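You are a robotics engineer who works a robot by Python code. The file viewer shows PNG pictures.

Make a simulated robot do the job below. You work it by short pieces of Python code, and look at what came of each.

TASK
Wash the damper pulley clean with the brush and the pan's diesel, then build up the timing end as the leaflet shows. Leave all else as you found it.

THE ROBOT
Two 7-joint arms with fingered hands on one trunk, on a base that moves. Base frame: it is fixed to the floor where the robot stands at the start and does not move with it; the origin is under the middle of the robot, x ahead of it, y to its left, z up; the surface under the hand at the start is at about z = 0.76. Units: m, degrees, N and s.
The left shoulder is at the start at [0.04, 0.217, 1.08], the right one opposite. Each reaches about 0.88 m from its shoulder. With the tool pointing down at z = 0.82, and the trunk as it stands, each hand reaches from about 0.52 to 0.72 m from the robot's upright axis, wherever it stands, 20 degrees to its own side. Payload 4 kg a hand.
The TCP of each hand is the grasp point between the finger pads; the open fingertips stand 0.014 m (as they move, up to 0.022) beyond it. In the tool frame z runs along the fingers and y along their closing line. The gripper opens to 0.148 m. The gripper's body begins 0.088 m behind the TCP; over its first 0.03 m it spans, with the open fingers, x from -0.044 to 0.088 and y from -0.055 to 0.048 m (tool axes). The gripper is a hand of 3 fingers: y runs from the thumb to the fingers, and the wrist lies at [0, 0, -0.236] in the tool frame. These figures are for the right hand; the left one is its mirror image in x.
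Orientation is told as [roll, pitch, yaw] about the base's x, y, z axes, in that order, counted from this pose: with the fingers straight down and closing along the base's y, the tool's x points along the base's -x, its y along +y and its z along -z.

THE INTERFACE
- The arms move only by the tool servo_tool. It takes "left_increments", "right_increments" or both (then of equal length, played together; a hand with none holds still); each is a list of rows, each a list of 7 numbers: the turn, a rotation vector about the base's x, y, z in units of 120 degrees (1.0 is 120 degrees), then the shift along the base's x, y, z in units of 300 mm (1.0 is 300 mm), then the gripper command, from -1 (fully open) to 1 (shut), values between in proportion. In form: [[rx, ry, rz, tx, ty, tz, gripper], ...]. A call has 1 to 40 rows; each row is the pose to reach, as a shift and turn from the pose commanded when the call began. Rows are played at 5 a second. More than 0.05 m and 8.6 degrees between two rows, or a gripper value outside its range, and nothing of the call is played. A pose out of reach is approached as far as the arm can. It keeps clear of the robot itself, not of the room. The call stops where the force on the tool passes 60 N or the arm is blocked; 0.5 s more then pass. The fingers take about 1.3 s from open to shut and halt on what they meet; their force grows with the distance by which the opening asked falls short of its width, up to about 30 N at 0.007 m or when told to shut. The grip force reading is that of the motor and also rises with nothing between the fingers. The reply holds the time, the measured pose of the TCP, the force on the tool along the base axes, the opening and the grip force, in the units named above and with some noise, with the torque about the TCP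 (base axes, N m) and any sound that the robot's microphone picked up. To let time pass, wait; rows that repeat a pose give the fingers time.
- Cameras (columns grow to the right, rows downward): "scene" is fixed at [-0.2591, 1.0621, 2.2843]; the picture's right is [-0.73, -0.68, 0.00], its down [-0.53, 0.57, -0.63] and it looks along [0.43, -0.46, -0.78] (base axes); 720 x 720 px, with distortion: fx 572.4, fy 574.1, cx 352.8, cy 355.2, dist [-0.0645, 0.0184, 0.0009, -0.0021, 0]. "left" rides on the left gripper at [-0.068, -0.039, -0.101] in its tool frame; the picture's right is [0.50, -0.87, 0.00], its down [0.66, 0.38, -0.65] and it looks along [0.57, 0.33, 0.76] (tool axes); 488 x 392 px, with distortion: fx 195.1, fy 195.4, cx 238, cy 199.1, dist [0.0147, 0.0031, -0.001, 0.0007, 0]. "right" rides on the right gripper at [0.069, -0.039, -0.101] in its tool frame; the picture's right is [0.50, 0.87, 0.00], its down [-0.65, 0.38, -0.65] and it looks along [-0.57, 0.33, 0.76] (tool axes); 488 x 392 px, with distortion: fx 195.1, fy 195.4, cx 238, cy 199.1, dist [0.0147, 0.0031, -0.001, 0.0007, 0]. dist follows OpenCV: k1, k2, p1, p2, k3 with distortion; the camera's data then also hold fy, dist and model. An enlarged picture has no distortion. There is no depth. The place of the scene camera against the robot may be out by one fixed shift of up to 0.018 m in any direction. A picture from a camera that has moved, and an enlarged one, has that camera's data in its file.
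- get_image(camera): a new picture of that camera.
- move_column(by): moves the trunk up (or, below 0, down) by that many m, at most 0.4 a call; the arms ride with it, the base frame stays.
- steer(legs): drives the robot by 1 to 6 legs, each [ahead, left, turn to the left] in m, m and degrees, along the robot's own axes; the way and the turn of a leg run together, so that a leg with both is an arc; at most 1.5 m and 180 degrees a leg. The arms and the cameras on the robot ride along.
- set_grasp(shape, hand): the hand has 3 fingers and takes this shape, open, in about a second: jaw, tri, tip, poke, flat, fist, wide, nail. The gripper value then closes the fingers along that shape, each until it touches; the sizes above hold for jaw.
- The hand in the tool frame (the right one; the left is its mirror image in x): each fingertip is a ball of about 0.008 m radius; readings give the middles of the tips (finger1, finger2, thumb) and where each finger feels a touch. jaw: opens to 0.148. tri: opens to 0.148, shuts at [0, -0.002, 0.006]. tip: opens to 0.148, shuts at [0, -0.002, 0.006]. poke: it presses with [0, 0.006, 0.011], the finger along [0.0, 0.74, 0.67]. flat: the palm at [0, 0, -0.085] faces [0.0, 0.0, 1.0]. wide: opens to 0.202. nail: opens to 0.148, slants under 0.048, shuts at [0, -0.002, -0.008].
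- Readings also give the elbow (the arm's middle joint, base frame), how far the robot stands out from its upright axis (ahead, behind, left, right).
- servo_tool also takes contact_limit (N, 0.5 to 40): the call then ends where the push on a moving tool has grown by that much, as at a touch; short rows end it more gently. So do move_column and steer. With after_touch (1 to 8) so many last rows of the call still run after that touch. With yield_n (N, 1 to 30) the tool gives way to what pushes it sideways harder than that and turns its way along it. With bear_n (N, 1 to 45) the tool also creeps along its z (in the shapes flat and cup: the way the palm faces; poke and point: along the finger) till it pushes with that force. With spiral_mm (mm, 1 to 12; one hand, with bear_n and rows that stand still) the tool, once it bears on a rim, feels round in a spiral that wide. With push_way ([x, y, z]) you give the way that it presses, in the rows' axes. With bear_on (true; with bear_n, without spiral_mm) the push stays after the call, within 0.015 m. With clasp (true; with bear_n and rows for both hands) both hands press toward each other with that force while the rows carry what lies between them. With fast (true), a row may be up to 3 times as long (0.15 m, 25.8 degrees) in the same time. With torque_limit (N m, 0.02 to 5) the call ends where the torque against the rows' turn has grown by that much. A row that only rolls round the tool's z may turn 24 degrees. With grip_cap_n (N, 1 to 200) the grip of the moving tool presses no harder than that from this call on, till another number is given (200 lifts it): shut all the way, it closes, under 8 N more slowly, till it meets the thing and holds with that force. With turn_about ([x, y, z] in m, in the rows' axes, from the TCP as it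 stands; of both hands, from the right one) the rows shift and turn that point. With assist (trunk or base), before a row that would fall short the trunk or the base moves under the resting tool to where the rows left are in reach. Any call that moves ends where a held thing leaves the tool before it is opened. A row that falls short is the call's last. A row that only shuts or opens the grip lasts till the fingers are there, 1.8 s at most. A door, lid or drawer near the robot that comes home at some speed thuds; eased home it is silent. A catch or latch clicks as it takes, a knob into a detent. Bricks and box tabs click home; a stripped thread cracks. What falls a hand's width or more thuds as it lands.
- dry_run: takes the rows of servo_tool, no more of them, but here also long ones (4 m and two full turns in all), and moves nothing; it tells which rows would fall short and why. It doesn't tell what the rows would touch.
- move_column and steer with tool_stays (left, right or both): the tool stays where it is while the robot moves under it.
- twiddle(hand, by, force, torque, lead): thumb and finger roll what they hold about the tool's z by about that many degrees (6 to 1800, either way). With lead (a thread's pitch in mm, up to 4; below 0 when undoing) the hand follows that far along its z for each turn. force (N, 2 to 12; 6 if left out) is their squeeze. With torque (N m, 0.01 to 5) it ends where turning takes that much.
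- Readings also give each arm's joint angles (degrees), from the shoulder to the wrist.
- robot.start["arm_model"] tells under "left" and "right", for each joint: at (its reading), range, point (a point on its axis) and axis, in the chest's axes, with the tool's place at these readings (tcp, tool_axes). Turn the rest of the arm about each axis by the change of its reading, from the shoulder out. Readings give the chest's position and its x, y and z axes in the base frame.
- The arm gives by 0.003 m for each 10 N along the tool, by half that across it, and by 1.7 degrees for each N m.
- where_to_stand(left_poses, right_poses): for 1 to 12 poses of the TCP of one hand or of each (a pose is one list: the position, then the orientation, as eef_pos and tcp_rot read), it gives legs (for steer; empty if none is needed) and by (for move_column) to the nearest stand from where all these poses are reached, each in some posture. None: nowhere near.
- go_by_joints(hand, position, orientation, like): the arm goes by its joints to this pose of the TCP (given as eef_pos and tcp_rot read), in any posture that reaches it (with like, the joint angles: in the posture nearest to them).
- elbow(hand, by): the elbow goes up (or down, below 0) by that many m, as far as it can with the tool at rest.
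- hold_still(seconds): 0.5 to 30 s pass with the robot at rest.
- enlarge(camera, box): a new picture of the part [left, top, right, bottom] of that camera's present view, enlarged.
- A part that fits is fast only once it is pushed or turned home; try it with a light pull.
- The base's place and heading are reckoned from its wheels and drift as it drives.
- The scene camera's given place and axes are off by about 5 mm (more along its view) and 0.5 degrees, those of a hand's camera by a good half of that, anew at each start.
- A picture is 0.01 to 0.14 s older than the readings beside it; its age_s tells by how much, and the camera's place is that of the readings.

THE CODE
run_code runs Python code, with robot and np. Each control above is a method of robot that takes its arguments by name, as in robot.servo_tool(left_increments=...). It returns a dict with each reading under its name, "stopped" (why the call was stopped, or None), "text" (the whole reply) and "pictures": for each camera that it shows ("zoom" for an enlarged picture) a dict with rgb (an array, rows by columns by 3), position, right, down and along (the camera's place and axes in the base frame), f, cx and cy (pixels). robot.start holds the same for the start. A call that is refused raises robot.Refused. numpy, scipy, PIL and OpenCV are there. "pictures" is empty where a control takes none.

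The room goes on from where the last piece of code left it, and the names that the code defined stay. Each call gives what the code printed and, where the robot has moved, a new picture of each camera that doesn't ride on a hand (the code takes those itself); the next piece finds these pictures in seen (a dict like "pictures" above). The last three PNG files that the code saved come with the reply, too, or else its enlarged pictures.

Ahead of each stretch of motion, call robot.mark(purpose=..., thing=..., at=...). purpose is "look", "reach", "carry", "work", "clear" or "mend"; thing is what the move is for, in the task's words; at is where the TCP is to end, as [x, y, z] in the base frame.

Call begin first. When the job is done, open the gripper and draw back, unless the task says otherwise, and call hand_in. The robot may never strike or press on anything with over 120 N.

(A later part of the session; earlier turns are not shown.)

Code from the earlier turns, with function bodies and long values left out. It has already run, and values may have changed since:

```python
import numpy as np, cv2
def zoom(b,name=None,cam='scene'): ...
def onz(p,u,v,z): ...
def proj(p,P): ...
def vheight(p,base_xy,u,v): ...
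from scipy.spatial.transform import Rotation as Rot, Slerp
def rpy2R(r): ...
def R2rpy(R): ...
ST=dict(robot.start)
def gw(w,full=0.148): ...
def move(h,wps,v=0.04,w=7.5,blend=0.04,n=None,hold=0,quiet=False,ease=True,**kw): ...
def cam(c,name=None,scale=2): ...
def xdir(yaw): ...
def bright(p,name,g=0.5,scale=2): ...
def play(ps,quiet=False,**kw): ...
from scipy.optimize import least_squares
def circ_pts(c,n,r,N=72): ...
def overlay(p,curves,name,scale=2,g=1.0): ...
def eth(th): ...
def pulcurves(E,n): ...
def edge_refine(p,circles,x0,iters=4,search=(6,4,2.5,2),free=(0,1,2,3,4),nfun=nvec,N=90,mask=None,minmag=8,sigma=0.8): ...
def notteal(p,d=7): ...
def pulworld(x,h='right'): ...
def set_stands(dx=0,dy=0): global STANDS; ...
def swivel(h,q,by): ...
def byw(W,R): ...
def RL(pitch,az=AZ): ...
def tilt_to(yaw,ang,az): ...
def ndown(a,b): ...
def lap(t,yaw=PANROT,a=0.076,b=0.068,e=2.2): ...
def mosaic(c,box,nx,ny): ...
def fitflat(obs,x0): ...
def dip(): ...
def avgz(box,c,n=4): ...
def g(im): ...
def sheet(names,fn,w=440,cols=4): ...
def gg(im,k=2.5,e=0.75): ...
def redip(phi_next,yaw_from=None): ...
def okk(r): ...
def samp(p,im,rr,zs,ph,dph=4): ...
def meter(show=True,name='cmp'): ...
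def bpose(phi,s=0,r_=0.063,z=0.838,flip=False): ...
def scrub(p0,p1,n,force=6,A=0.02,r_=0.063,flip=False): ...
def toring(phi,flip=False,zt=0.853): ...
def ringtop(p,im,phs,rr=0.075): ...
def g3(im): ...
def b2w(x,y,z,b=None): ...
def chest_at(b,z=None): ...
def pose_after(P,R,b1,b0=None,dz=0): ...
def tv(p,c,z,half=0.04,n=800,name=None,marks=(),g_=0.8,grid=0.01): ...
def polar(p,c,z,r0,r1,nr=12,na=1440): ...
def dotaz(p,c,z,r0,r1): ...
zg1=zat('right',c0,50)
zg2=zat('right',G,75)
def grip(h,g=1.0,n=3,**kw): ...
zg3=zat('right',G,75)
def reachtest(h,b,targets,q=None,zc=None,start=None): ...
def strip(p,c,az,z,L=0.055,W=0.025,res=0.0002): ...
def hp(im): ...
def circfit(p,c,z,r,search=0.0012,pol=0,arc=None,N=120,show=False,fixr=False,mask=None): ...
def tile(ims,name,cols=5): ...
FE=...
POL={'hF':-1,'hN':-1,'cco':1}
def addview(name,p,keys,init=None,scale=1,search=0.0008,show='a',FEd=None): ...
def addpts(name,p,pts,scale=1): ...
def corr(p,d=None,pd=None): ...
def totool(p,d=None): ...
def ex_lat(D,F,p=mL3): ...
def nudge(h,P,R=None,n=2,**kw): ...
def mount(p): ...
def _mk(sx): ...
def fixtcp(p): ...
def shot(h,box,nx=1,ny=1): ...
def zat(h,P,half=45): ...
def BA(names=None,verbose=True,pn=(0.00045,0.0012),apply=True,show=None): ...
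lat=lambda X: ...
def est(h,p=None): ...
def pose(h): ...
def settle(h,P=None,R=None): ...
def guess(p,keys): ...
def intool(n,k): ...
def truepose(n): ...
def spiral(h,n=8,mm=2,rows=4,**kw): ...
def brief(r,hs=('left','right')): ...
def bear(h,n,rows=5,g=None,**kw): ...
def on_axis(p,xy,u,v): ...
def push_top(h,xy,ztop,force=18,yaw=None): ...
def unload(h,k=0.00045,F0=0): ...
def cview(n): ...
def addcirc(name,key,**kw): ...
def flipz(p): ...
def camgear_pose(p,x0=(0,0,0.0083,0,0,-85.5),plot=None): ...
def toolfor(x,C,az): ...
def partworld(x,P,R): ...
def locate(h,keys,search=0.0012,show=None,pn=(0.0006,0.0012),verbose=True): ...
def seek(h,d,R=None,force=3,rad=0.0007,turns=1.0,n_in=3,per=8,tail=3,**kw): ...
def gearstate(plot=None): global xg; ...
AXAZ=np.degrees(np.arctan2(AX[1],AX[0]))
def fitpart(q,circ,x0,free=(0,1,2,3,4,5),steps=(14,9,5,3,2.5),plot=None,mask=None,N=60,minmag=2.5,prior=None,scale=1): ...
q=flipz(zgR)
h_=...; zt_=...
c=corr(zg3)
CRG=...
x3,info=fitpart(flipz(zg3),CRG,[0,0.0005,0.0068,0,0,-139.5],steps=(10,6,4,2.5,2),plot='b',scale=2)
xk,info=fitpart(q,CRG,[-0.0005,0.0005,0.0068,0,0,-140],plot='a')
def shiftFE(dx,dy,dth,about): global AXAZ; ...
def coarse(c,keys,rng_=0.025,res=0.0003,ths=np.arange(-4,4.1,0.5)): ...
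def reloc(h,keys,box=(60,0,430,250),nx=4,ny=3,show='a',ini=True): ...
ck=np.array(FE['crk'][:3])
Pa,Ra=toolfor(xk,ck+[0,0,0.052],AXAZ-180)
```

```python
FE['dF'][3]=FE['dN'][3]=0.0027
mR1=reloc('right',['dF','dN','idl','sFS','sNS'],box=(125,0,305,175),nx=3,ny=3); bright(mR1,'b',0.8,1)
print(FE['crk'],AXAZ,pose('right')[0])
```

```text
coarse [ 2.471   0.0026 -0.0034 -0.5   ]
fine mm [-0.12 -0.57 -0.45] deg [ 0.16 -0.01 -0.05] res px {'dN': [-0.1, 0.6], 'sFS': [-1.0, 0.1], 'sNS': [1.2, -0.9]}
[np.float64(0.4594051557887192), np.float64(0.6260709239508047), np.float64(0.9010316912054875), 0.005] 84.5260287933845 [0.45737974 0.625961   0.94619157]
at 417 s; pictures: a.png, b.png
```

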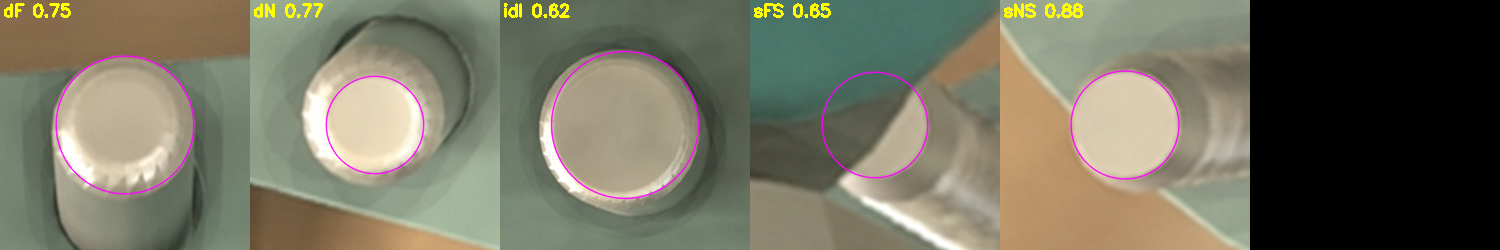

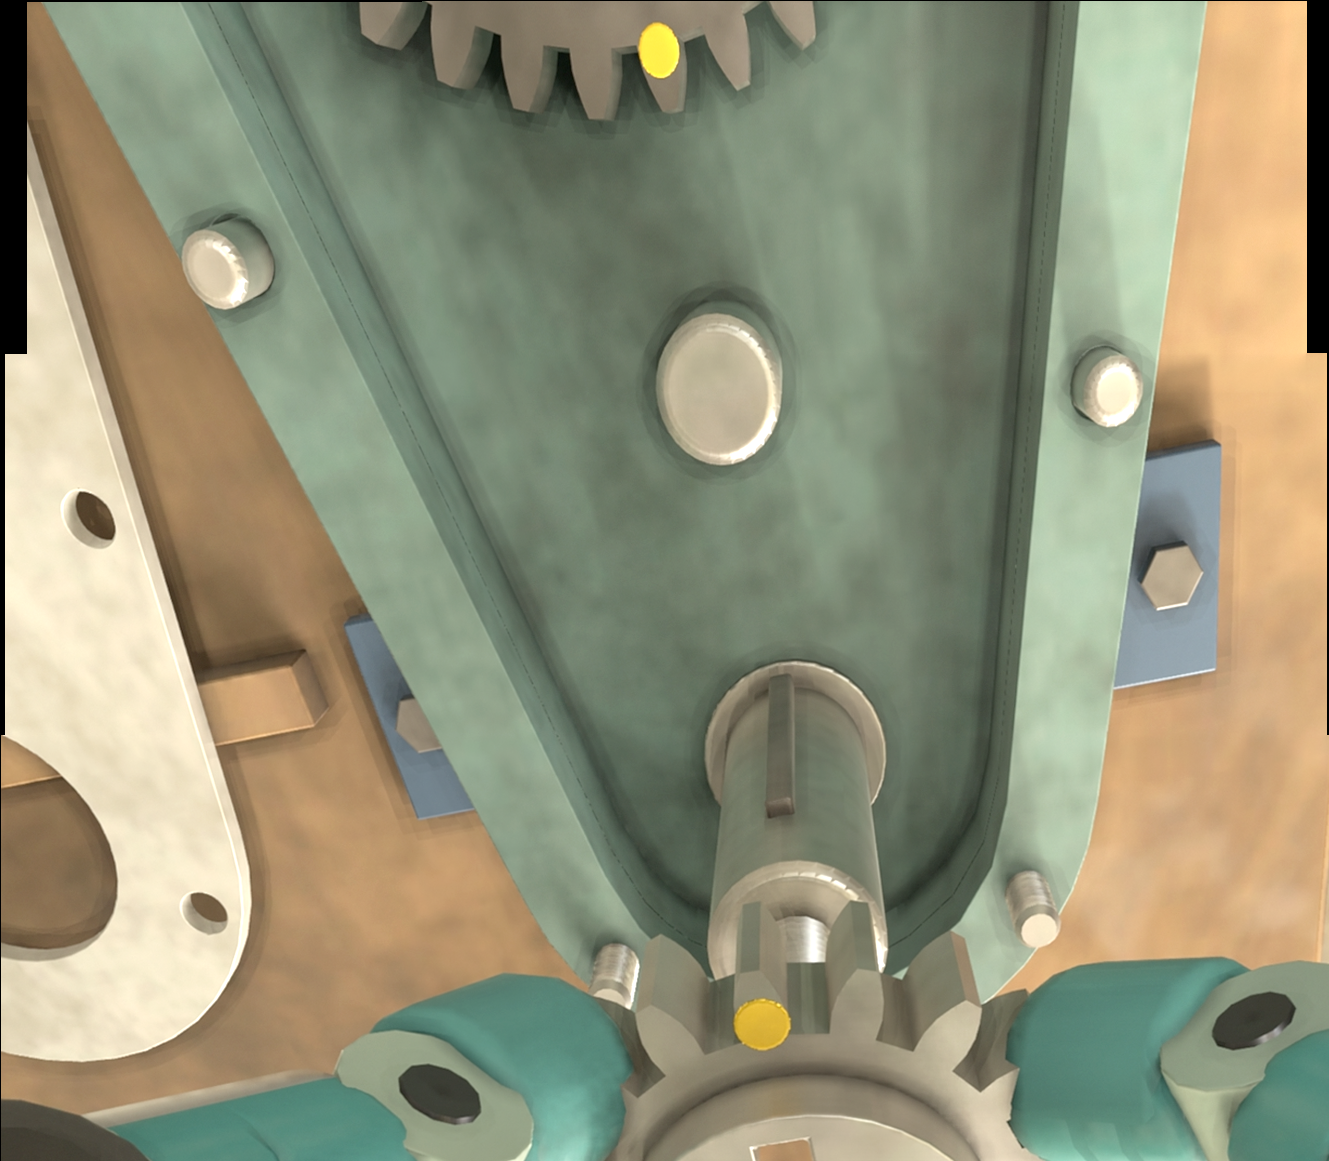

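```python
def reloc_pts(m,pts,scale=1,sig=1.0,move_case=True,pz=0.0015):
    h=m['hand']; ks=list(pts); about=np.mean([FE[k][:2] for k in ks],0)
    def res(x):
        Rz=Rot.from_euler('z',x[2]).as_matrix()[:2,:2]; cc=corr(m,pd=np.r_[0,0,x[3],x[4],x[5],0])
        return np.r_[np.ravel([np.ravel(proj(cc,np.r_[Rz@(np.array(FE[k][:2])-about)+about+x[:2],FE[k][2]]))-np.array(pts[k])/scale for k in ks])/sig,x[3]/pz,x[4:]/0.003,x[2]/(1 if move_case else 0.002)]
    s=least_squares(res,np.zeros(6),loss='soft_l1',f_scale=2,x_scale=1e-3); x=s.x
    print('shift mm',(x[[0,1,3]]*1e3).round(2),'deg',np.degrees(x[[2,4,5]]).round(2),'res px',dict(zip(ks,(s.fun[:-4].reshape(-1,2)*sig).round(1).tolist())))
    P,R=m['tcp']; P2=P+[0,0,x[3]]; R2=Rot.from_rotvec([x[4],x[5],0]).as_matrix()@R
    if move_case: shiftFE(x[0],x[1],np.degrees(x[2]),about); pd=np.r_[0,0,x[3],x[4],x[5],0]
    else:
        Q=Rot.from_euler('z',-x[2]).as_matrix(); ab=np.r_[about,0]; P2=Q@(P2-ab-[x[0],x[1],0])+ab; R2=Q@R2; pd=np.r_[P2-P,Rot.from_matrix(R2@R.T).as_rotvec()]
    settle(h,P2,R2); return corr(m,pd=pd)
FE['kco']=[*FE['crk'][:2],0.8035,0.0168]; c=corr(mR1); k_=circfit(c,FE['kco'],0.8035,0.0168,0.001,1,arc=(-100,110)); print(k_)
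cR1=reloc_pts(mR1,dict(dF=(211,265),dN=(1113,391),idl=(717,393),sNS=(1039,930),kco=tuple(np.ravel(proj(c,k_[0])))))
ck=np.array(FE['crk'][:3]); print(ck,AXAZ)
for nm,(u,v) in dict(keytop=(779,808),keybot=(781,676)).items():
    X=vheight(cR1,ck[:2]+0.0145*xdir(AXAZ-180)[:2],u,v); print(nm,X.round(4),np.degrees(np.arctan2(*(X-ck)[1::-1])).round(1))
print('shoulder',[circfit(cR1,ck,z_,0.0115,0.0006,arc=(-100,70),fixr=True) for z_ in(0.878,0.880)])
overlay(cR1,[circ_pts(np.r_[ck[:2],z_],[0,0,1],0.0127) for z_ in(0.8035,0.878)],'a',scale=1)
d=onz(cR1,659,50,0.8178); print('cam dot az',np.degrees(np.arctan2(*(d-FE['cam'][:3])[1::-1])))
```

```text
(array([0.45964898, 0.62623001, 0.8035    ]), np.float64(0.01675459966345164), 0.99)
shift mm [-0.11  0.31  0.73] deg [-0.03 -0.1   0.08] res px {'dF': [0.1, 0.5], 'dN': [1.2, 1.9], 'idl': [-2.5, -3.6], 'sNS': [-0.5, -0.9], 'kco': [1.2, 0.6]}
[0.45932093 0.62637565 0.90103169] 84.49123162402284
keytop [0.4575 0.6121 0.8663] -97.3
keybot [0.4579 0.6119 0.8027] -95.5
shoulder [(array([0.45979933, 0.62647573, 0.878     ]), 0.0115, 0.57), (array([0.45956398, 0.62574115, 0.88      ]), 0.0115, 0.57)]
cam dot az 84.71746892212256
at 417 s; pictures: a.png
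```

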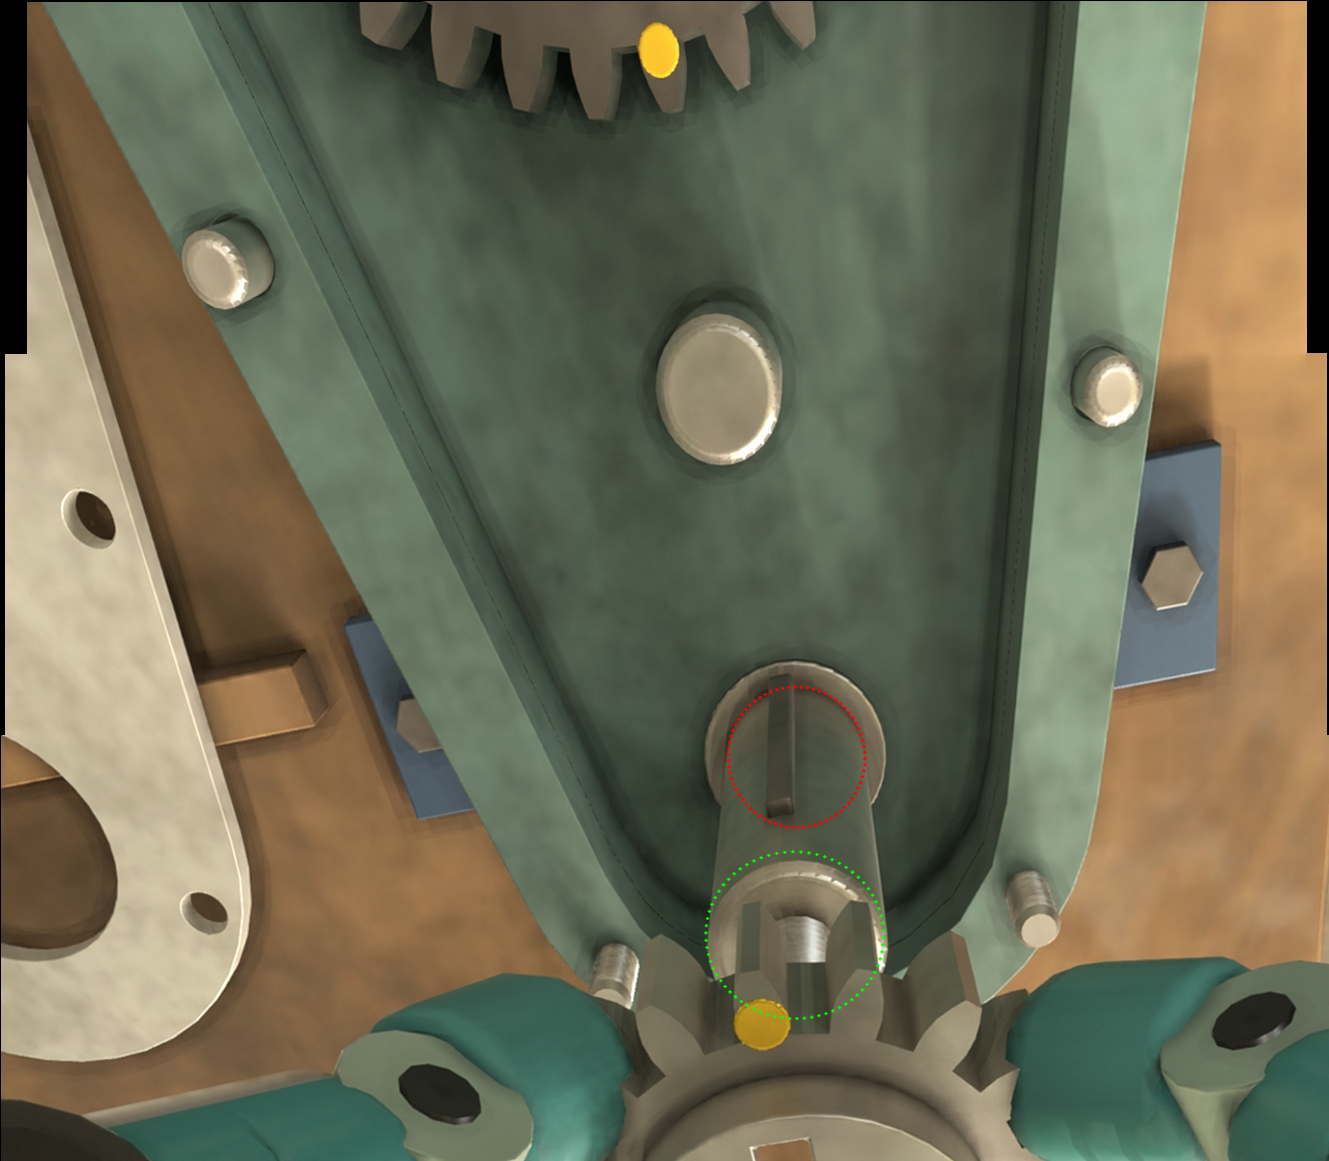

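```python
FE['idl'][:2]=list(ck[:2]-0.060*xdir(AXAZ)[:2]); ZSH=0.882; KAZ=AXAZ-180
Pb,Rb=toolfor(xk,np.r_[ck[:2],ZSH+0.004+0.0217],KAZ)
robot.mark(purpose="work",thing="crank gear (onto the crank)",at=np.round(np.r_[ck[:2],0.843],3).tolist())
move('right',[(Pb+[0,0,0.028],Rb,None),(Pb,None,None)],v=0.012,quiet=True,hold=1,blend=0.005)
def crankstate(plot=None,keys=('crk','sNS','sFS','dN')):
    global xk
    Pt,Rt=locate('right',list(keys),show='b'); m=shot('right',[175,125,305,230],2,2); x0=xk.copy(); x0[3:5]+=x3[3:5]*0.8
    xk,info=fitpart(flipz(m),CRG,x0,steps=(8,5,3,2.5),plot=plot); xk[3:5]-=x3[3:5]*0.8; c_,e_=partworld(xk,Pt,Rt)
    off=c_+Rot.from_euler('xyz',e_,degrees=True).apply([0,0,-0.0217])-np.r_[ck[:2],0]; print(info,'foot',off.round(4),e_.round(2)); return off,e_
off,e_=crankstate('a')
```

```text
crk [-0.8  0.4] r 0.0052 0.3
sNS no rim
   sFS [-0.8 -0.8] r 0.0023 0.58
   dN [-0.9  1.1] r 0.0033 0.61
n 215 med 0.04 mm, good 0.93 foot [-4.000e-04  1.300e-03  8.839e-01] [  0.3   -0.89 -95.56]
at 419 s; pictures: scene, b.png, a.png
```

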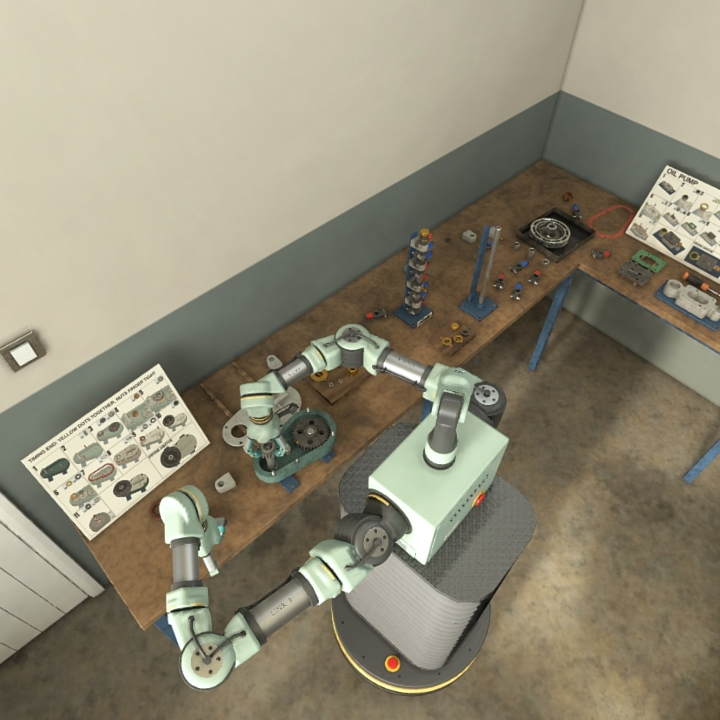

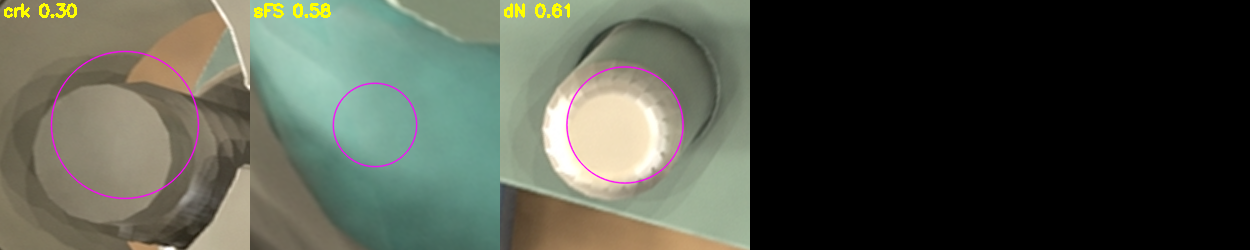

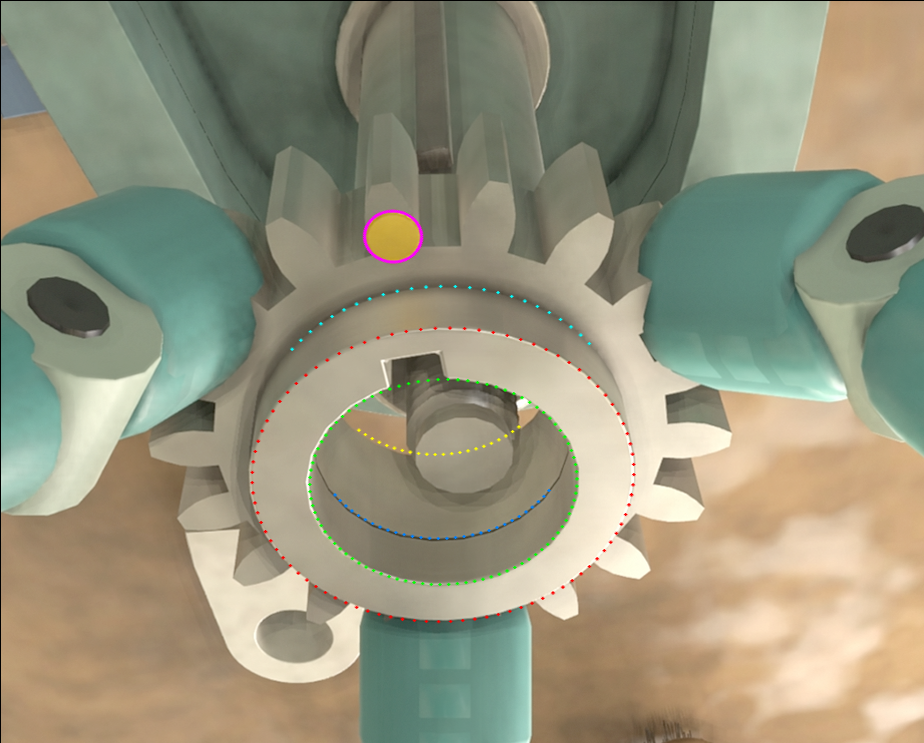

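```python
mR2=shot('right',[125,0,320,230],3,4); bright(mR2,'a',0.8,1); print(mR2['tcp'][0],mR2['read'][0],Pb)
```

```text
[0.45890312 0.62814592 0.89901345] [0.45911218 0.62804215 0.89900942] [0.4598759  0.6259149  0.90155437]
at 419 s; pictures: a.png
```

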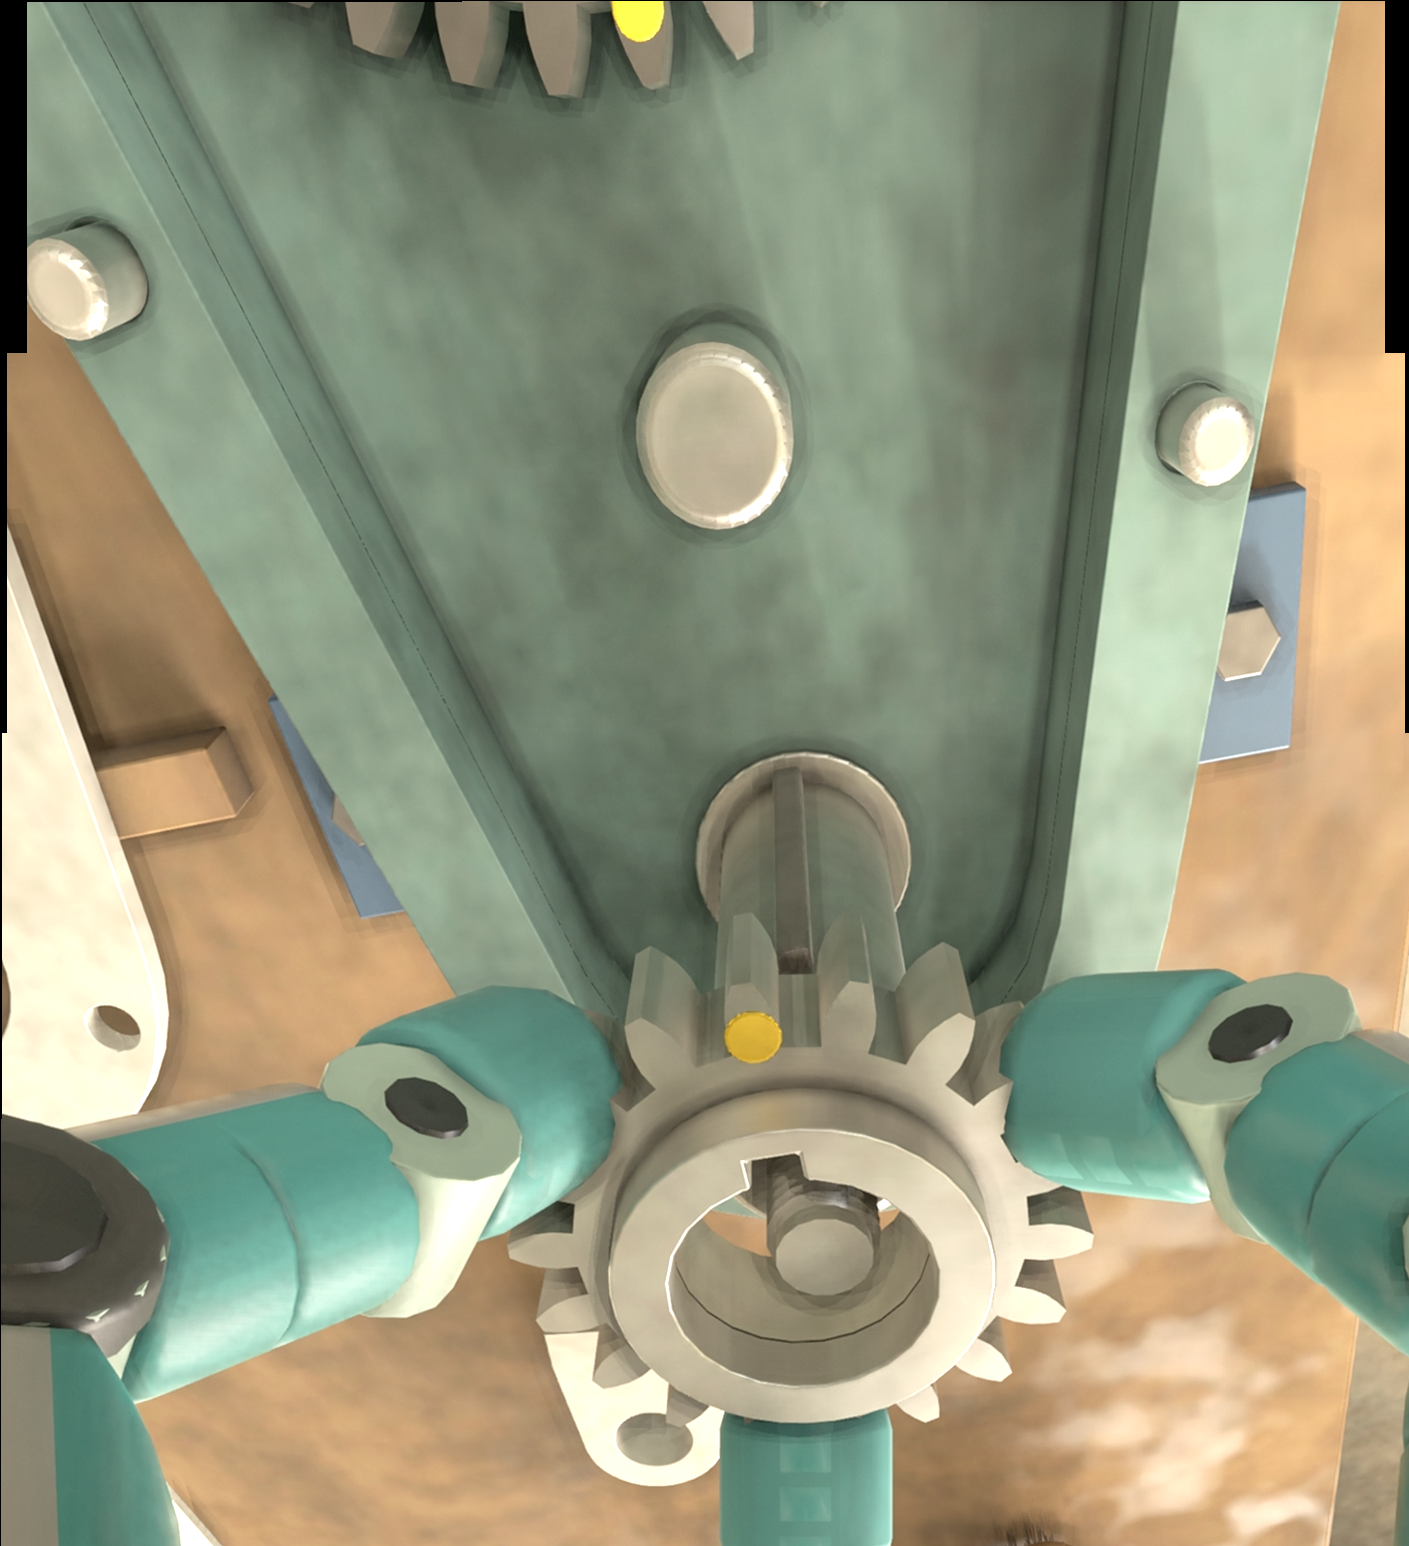

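```python
print(ST['right_ft_force'],ST['right_ft_torque'],ST['right_tcp_rot'],mR2['cx'])
def pnp(m,pts,scale=1,sig=1.0,pn=(0.001,0.004)):
    ks=list(pts); pm=np.r_[0.3*(m['read'][0]-m['tcp'][0]),0,0,0]
    f=lambda x:np.r_[np.ravel([np.ravel(proj(corr(m,pd=x),np.array(FE[k][:3])))-np.array(pts[k])/scale for k in ks])/sig,(x-pm)[:3]/pn[0],x[3:]/pn[1]]
    s=least_squares(f,pm,loss='soft_l1',f_scale=2,x_scale=1e-3); x=s.x; P,R=m['tcp']; P2,R2=P+x[:3],Rot.from_rotvec(x[3:]).as_matrix()@R
    print('pnp mm',(x[:3]*1e3).round(1),'deg',np.degrees(x[3:]).round(2),'res',dict(zip(ks,(s.fun[:-6].reshape(-1,2)*sig).round(1).tolist()))); settle(m['hand'],P2,R2); return P2,R2,corr(m,pd=x)
Pt,Rt,cR2=pnp(mR2,dict(dF=(61,287),dN=(1220,440),idl=(713,440),kco=(803,862),crk=(824,1256)),pn=(0.002,0.01))
c_,e_=partworld(xk,Pt,Rt); off=c_+Rot.from_euler('xyz',e_,degrees=True).apply([0,0,-0.0217])-np.r_[ck[:2],0]; print(Pt,R2rpy(Rt),off,e_)
```

```text
[-0.3, -0.4, -1.6] [-0.01, -0.02, -0.01] [1.0, -0.1, 44.4] 809.9212598425197
pnp mm [ 2.6 -2.9  1.9] deg [ 0.29  0.36 -0.13] res {'dF': [-2.8, 0.7], 'dN': [0.5, 3.5], 'idl': [0.4, -1.1], 'kco': [2.1, 0.4], 'crk': [-0.1, -3.1]}
[0.46150281 0.62526592 0.90089091] [1.44413228e+00 3.27499966e-02 4.41972375e+01] [ 0.0018923  -0.00136405  0.88577696] [-8.28892898e-02 -6.31858518e-01 -9.56841752e+01]
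at 419 s; pictures: none, as the robot has not moved
```

```python
Rm=Rot.from_matrix([Rt,mR2['tcp'][1]]).mean().as_matrix(); settle('right',Pt,Rm); Rb=toolfor(xk,ck,KAZ)[1]
P1=Pt+[-0.0020,0.0011,0]
r=play({'right':[(P1,Rb,1.0),(P1-[0,0,0.001],Rb,1.0),(P1-[0,0,0.002],Rb,1.0)]+[(P1-[0,0,0.003],Rb,1.0)]*4},bear_n=3,push_way=[0,0,-1])
mR3=shot('right',[125,0,320,230],3,4); bright(mR3,'a',0.8,0.7); print(mR3['tcp'][0])
```

```text
t=420.1 stop=None
 right P=[0.4576, 0.6289, 0.891] rot=[1.4, -0.4, 44.4] F=[0.4, -1.0, -1.9] T=[-0.05, 0.03, 0.03] w=0.0479 gf=17.5
 | right_mean force: [-0.75, -1.36, -1.04]
 | right_touch: [[0.0241, 0.0166, 0.008], [-0.024, 0.0159, 0.0076], [0.0001, -0.0268, 0.005]]
[0.45772558 0.62702329 0.88971347]
at 420 s; pictures: scene, a.png
```

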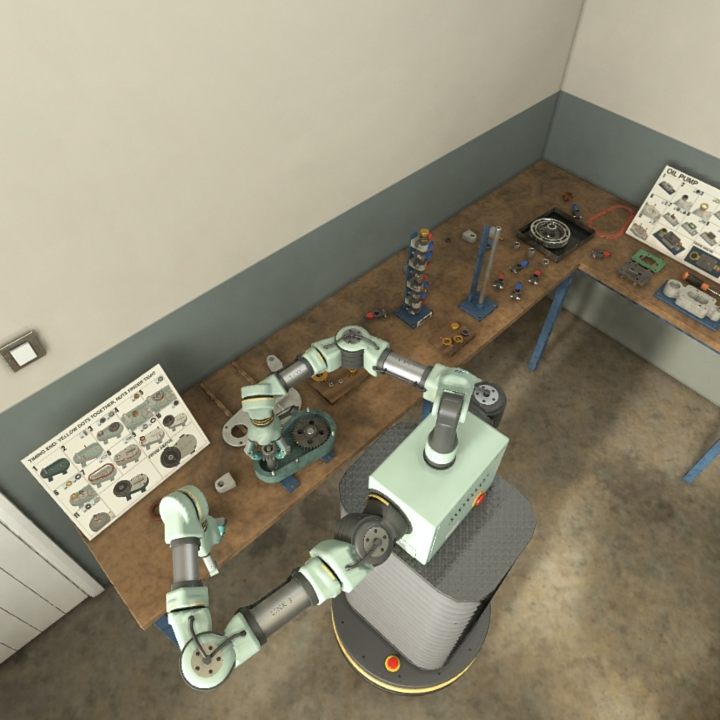

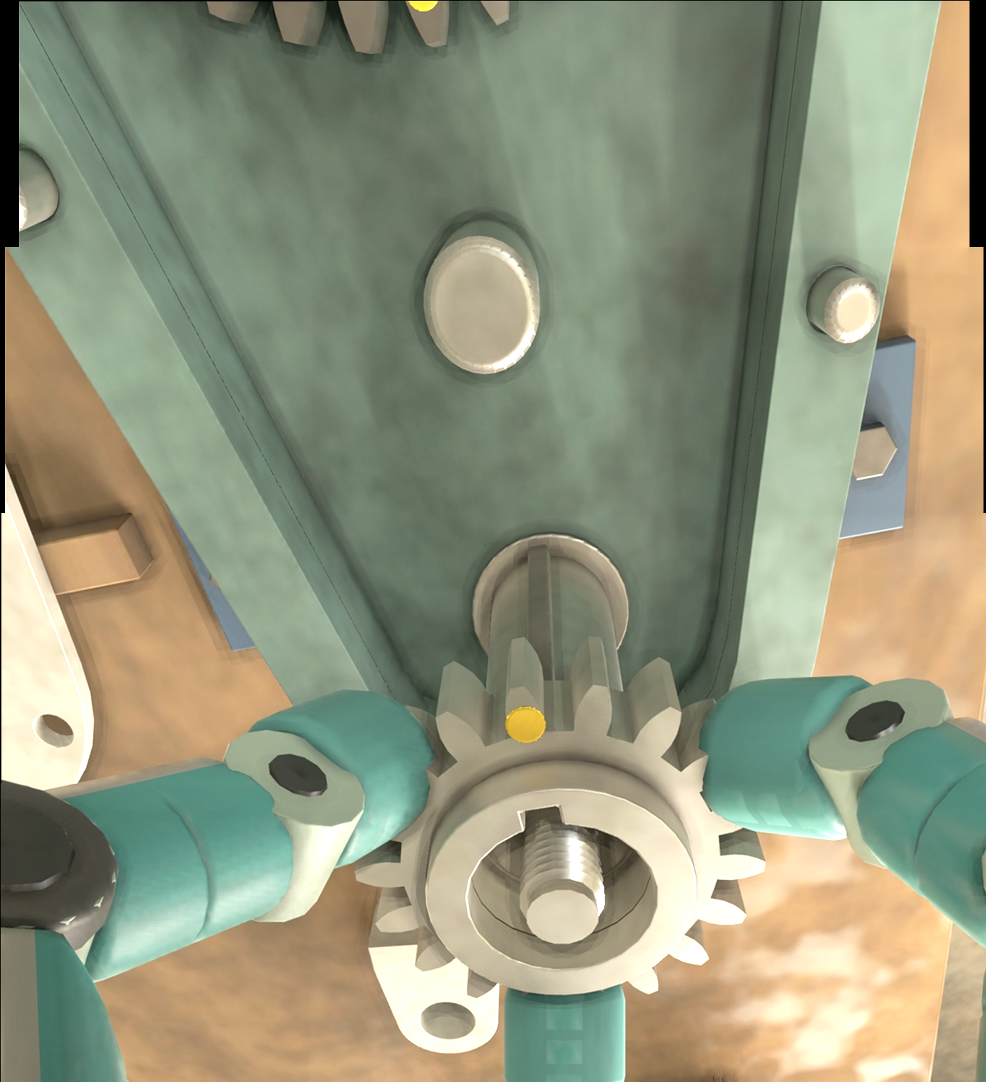

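```python
settle('right'); P,R=pose('right'); R2=rpy2R([0.7,-0.2,44.4])
r=move('right',[(P+[0,-0.0003,-0.012],R2,None),(np.r_[P[:2]+[0,-0.0005],0.843],R2,None)],v=0.005,contact_limit=6,blend=0.002)
mR3=shot('right',[125,60,320,260],3,3); bright(mR3,'a',0.8,0.8)
```

```text
t=422.7 stop=None
 right P=[0.4584, 0.6301, 0.8441] rot=[1.0, -0.3, 44.4] F=[-1.9, -1.7, -1.7] T=[-0.05, -0.02, 0.01] w=0.0479 gf=17.7
 | right_touch: [[0.0241, 0.0164, 0.0077], [-0.0243, 0.015, 0.0083], [-0.0003, -0.0272, 0.005]]
at 423 s; pictures: scene, a.png
```

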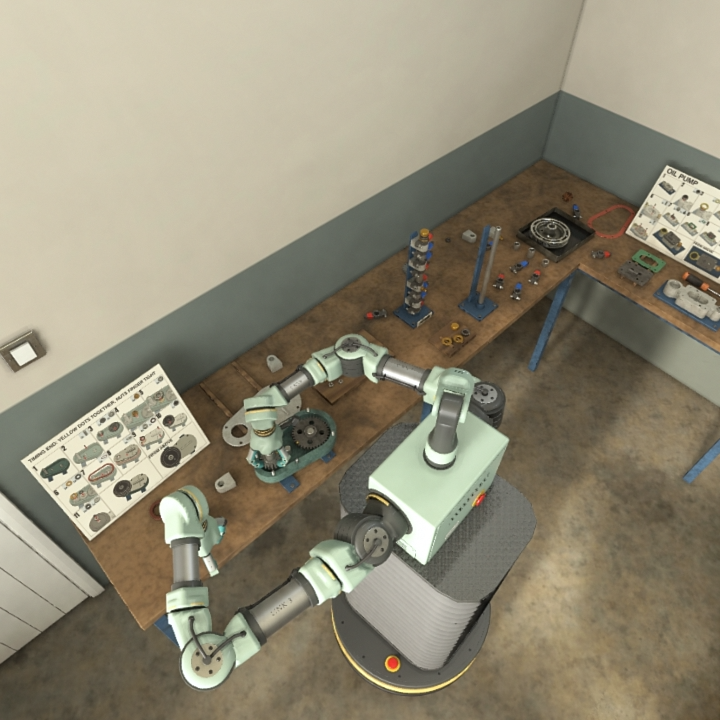

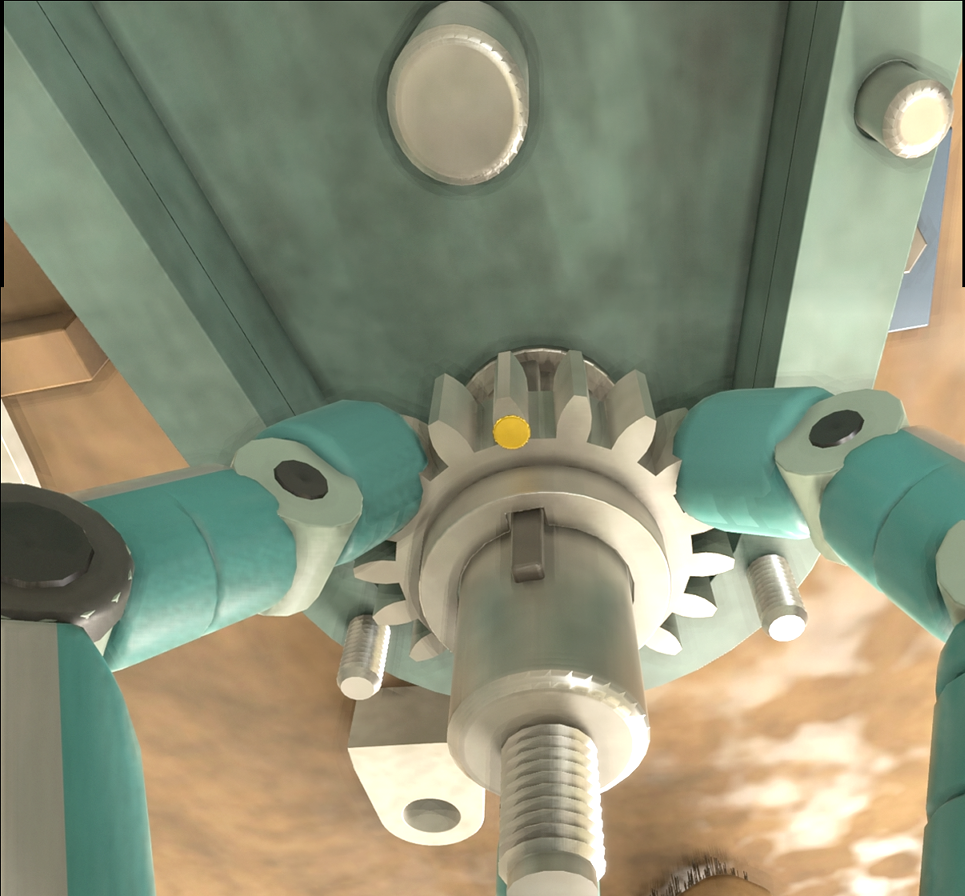

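```python
cR3=reloc_pts(mR3,dict(idl=(455,107),dN=(924,116),sFS=(359,687),sNS=(787,627)),0.8); print(FE['crk'][:2],mR3['tcp'][0],mR3['read'][0])
P,R=pose('right')
robot.mark(purpose="clear",thing="crank gear",at=np.round(P+[0,0,0.08],3).tolist())
r=play({'right':[(P,R,gw(0.066))]*3})
mR4=shot('right',[125,60,320,260],3,3); bright(mR4,'a',0.8,0.8)
c=corr(mR4); xw,info=fitpart(c,[CRG[0][:4]+(-10,100),CRG[4],CRG[5]],[*FE['crk'][:2],0.8252,0,0,KAZ],free=(2,5),steps=(20,10,5,3),plot='b'); print(xw.round(4),info)
```

```text
shift mm [-0.98  0.19  0.55] deg [ 0.31 -0.01 -0.02] res px {'idl': [-0.2, -0.9], 'dN': [-0.6, 1.3], 'sFS': [-0.7, 0.1], 'sNS': [3.6, -0.6]}
[np.float64(0.458260297044643), np.float64(0.6266451260853975)] [0.45846195 0.62745098 0.84517589] [0.4584 0.6301 0.8441]
t=424.2 stop=None
 right P=[0.4589, 0.6305, 0.8437] rot=[1.0, -0.4, 44.4] F=[0.2, -0.7, -0.4] T=[-0.01, 0.01, -0.02] w=0.0655 gf=0.0
 | right_mean force: [-0.5, -0.3, -0.98]
[  0.4583   0.6266   0.8254   0.       0.     -94.6354] n 109 med 0.06 mm, good 0.96
at 424 s; pictures: scene, a.png, b.png
```

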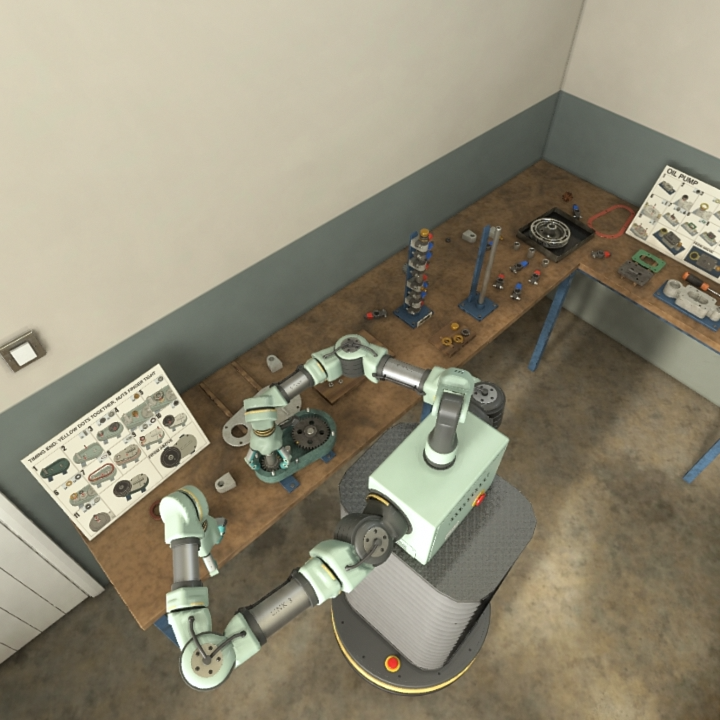

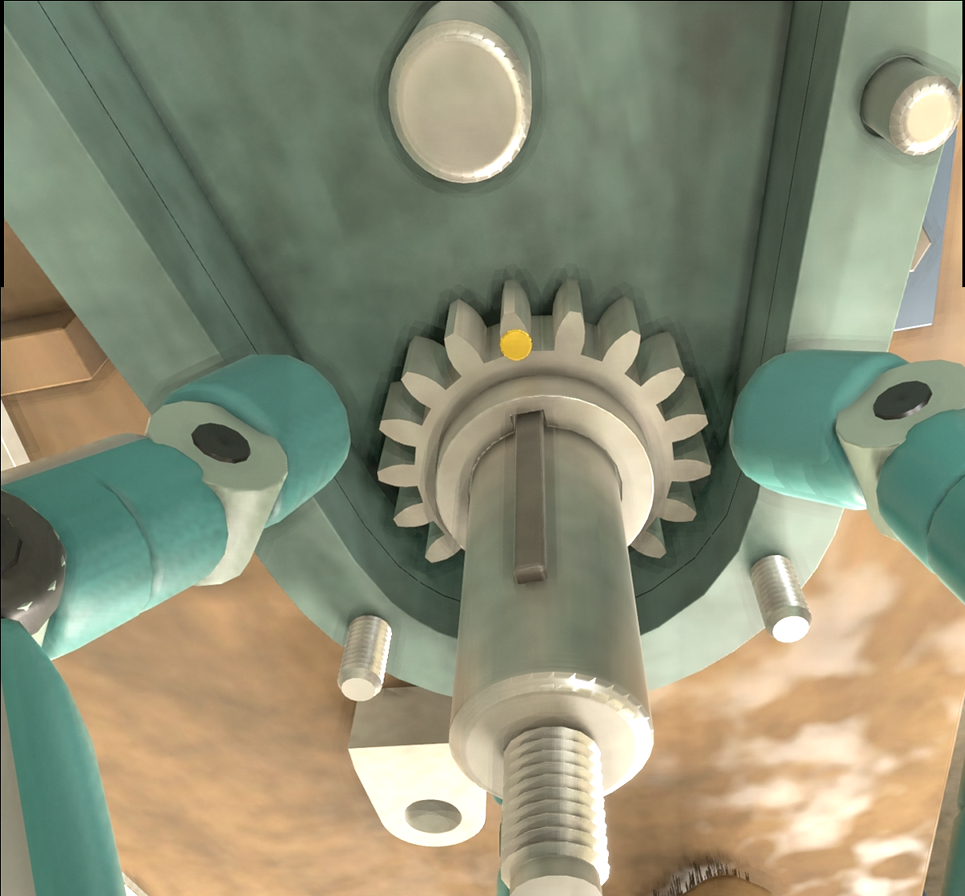

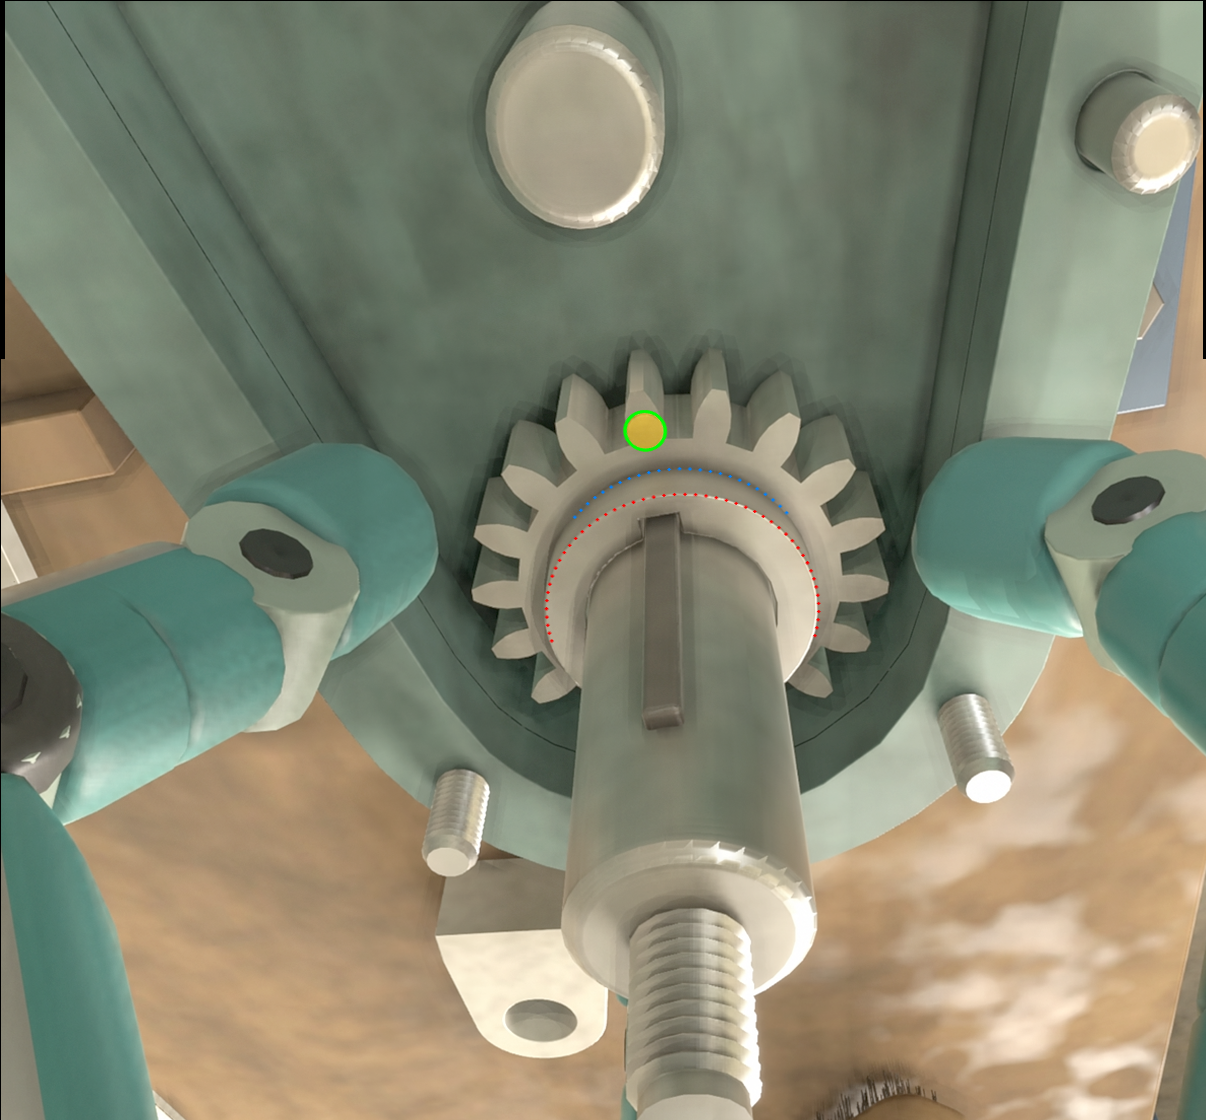

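```python
import inspect
print({k:np.round(v,4).tolist() for k,v in FE.items()})
print(pose('right'))
```

```text
{'sFS': [0.4981, 0.6453, 0.8436, 0.003], 'sNS': [0.4224, 0.652, 0.8436, 0.003], 'crk': [0.4583, 0.6266, 0.901, 0.005], 'idl': [0.4528, 0.5669, 0.8272, 0.0073], 'cam': [0.4449, 0.4802, 0.8259, 0.0089], 'cco': [0.4451, 0.4804, 0.8032, 0.0168], 'hF': [0.5098, 0.5356, 0.8276, 0.0042], 'hN': [0.4003, 0.5802, 0.8276, 0.0042], 'sFB': [0.4979, 0.4357, 0.8436, 0.003], 'sNB': [0.3852, 0.4458, 0.8436, 0.003], 'd1': [0.4983, 0.1323, 0.7882, 0.003], 'd2': [0.4943, 0.0869, 0.7882, 0.003], 'bush': [0.522, 0.2063, 0.7977, 0.0125], 'n3': [0.5226, 0.2636, 0.784, 0.0042], 'n4': [0.5371, 0.2945, 0.784, 0.0042], 'n1': [0.5284, 0.1092, 0.784, 0.0042], 'n2': [0.5715, 0.1617, 0.784, 0.0042], 'thr': [0.582, 0.1048, 0.782, 0.015], 'cdot': [0.441, 0.3306, 0.7767, 0.0022], 'dh1': [0.4984, 0.132, 0.7769, 0.0045], 'dF': [0.5097, 0.5362, 0.8401, 0.0027], 'cgh': [0.3987, 0.301, 0.7825, 0.0187], 'dN': [0.4003, 0.5802, 0.8401, 0.0027], 'kco': [0.4583, 0.6266, 0.8035, 0.0168]}
(array([0.4589, 0.6305, 0.8437]), array([[-0.71445527, -0.69964383, -0.00722365],
       [-0.69964629,  0.71427862,  0.01735306],
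       [-0.00698126,  0.01745198, -0.99982333]]))
at 424 s; pictures: none, as the robot has not moved
```

```python
p=cam('scene','sc',1)
def sbox(P,half):
    u,v=np.ravel(proj(p,np.array(P))); return [u-half,v-half,u+half,v+half]
q=zoom(sbox([0.5,0.38,0.8],90),'z1')
pr=cam('right','r',2)
print(ST.keys())
```

```text
dict_keys(['stopped', 'text', 't', 'left_eef_pos', 'left_tcp_rot', 'left_ft_force', 'left_ft_torque', 'left_gripper_width', 'left_gripper_force', 'left_shape', 'left_fingertips', 'left_joint angles', 'left_elbow', 'right_eef_pos', 'right_tcp_rot', 'right_ft_force', 'right_ft_torque', 'right_gripper_width', 'right_gripper_force', 'right_shape', 'right_fingertips', 'right_joint angles', 'right_elbow', 'trunk travel left (down, up)', 'robot x, y, heading', 'stands out', 'chest position', 'chest axes', 'pictures', 'arm_model', "left joints allow a turn about the tool's z of", 'left_mean force', 'left_touch', 'right_mean force', "right joints allow a turn about the tool's z of", 'right_touch', 'stopped in row 5 (right hand)', 'stopped in row 7 (left hand)', 'stopped in row 3 (left hand)', 'stopped in row 4 (left hand)', 'stopped in row 6 (left hand)', 'the left tool went since the first touch', 'heard'])
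at 424 s; pictures: sc.png, z1.png, r.png
```

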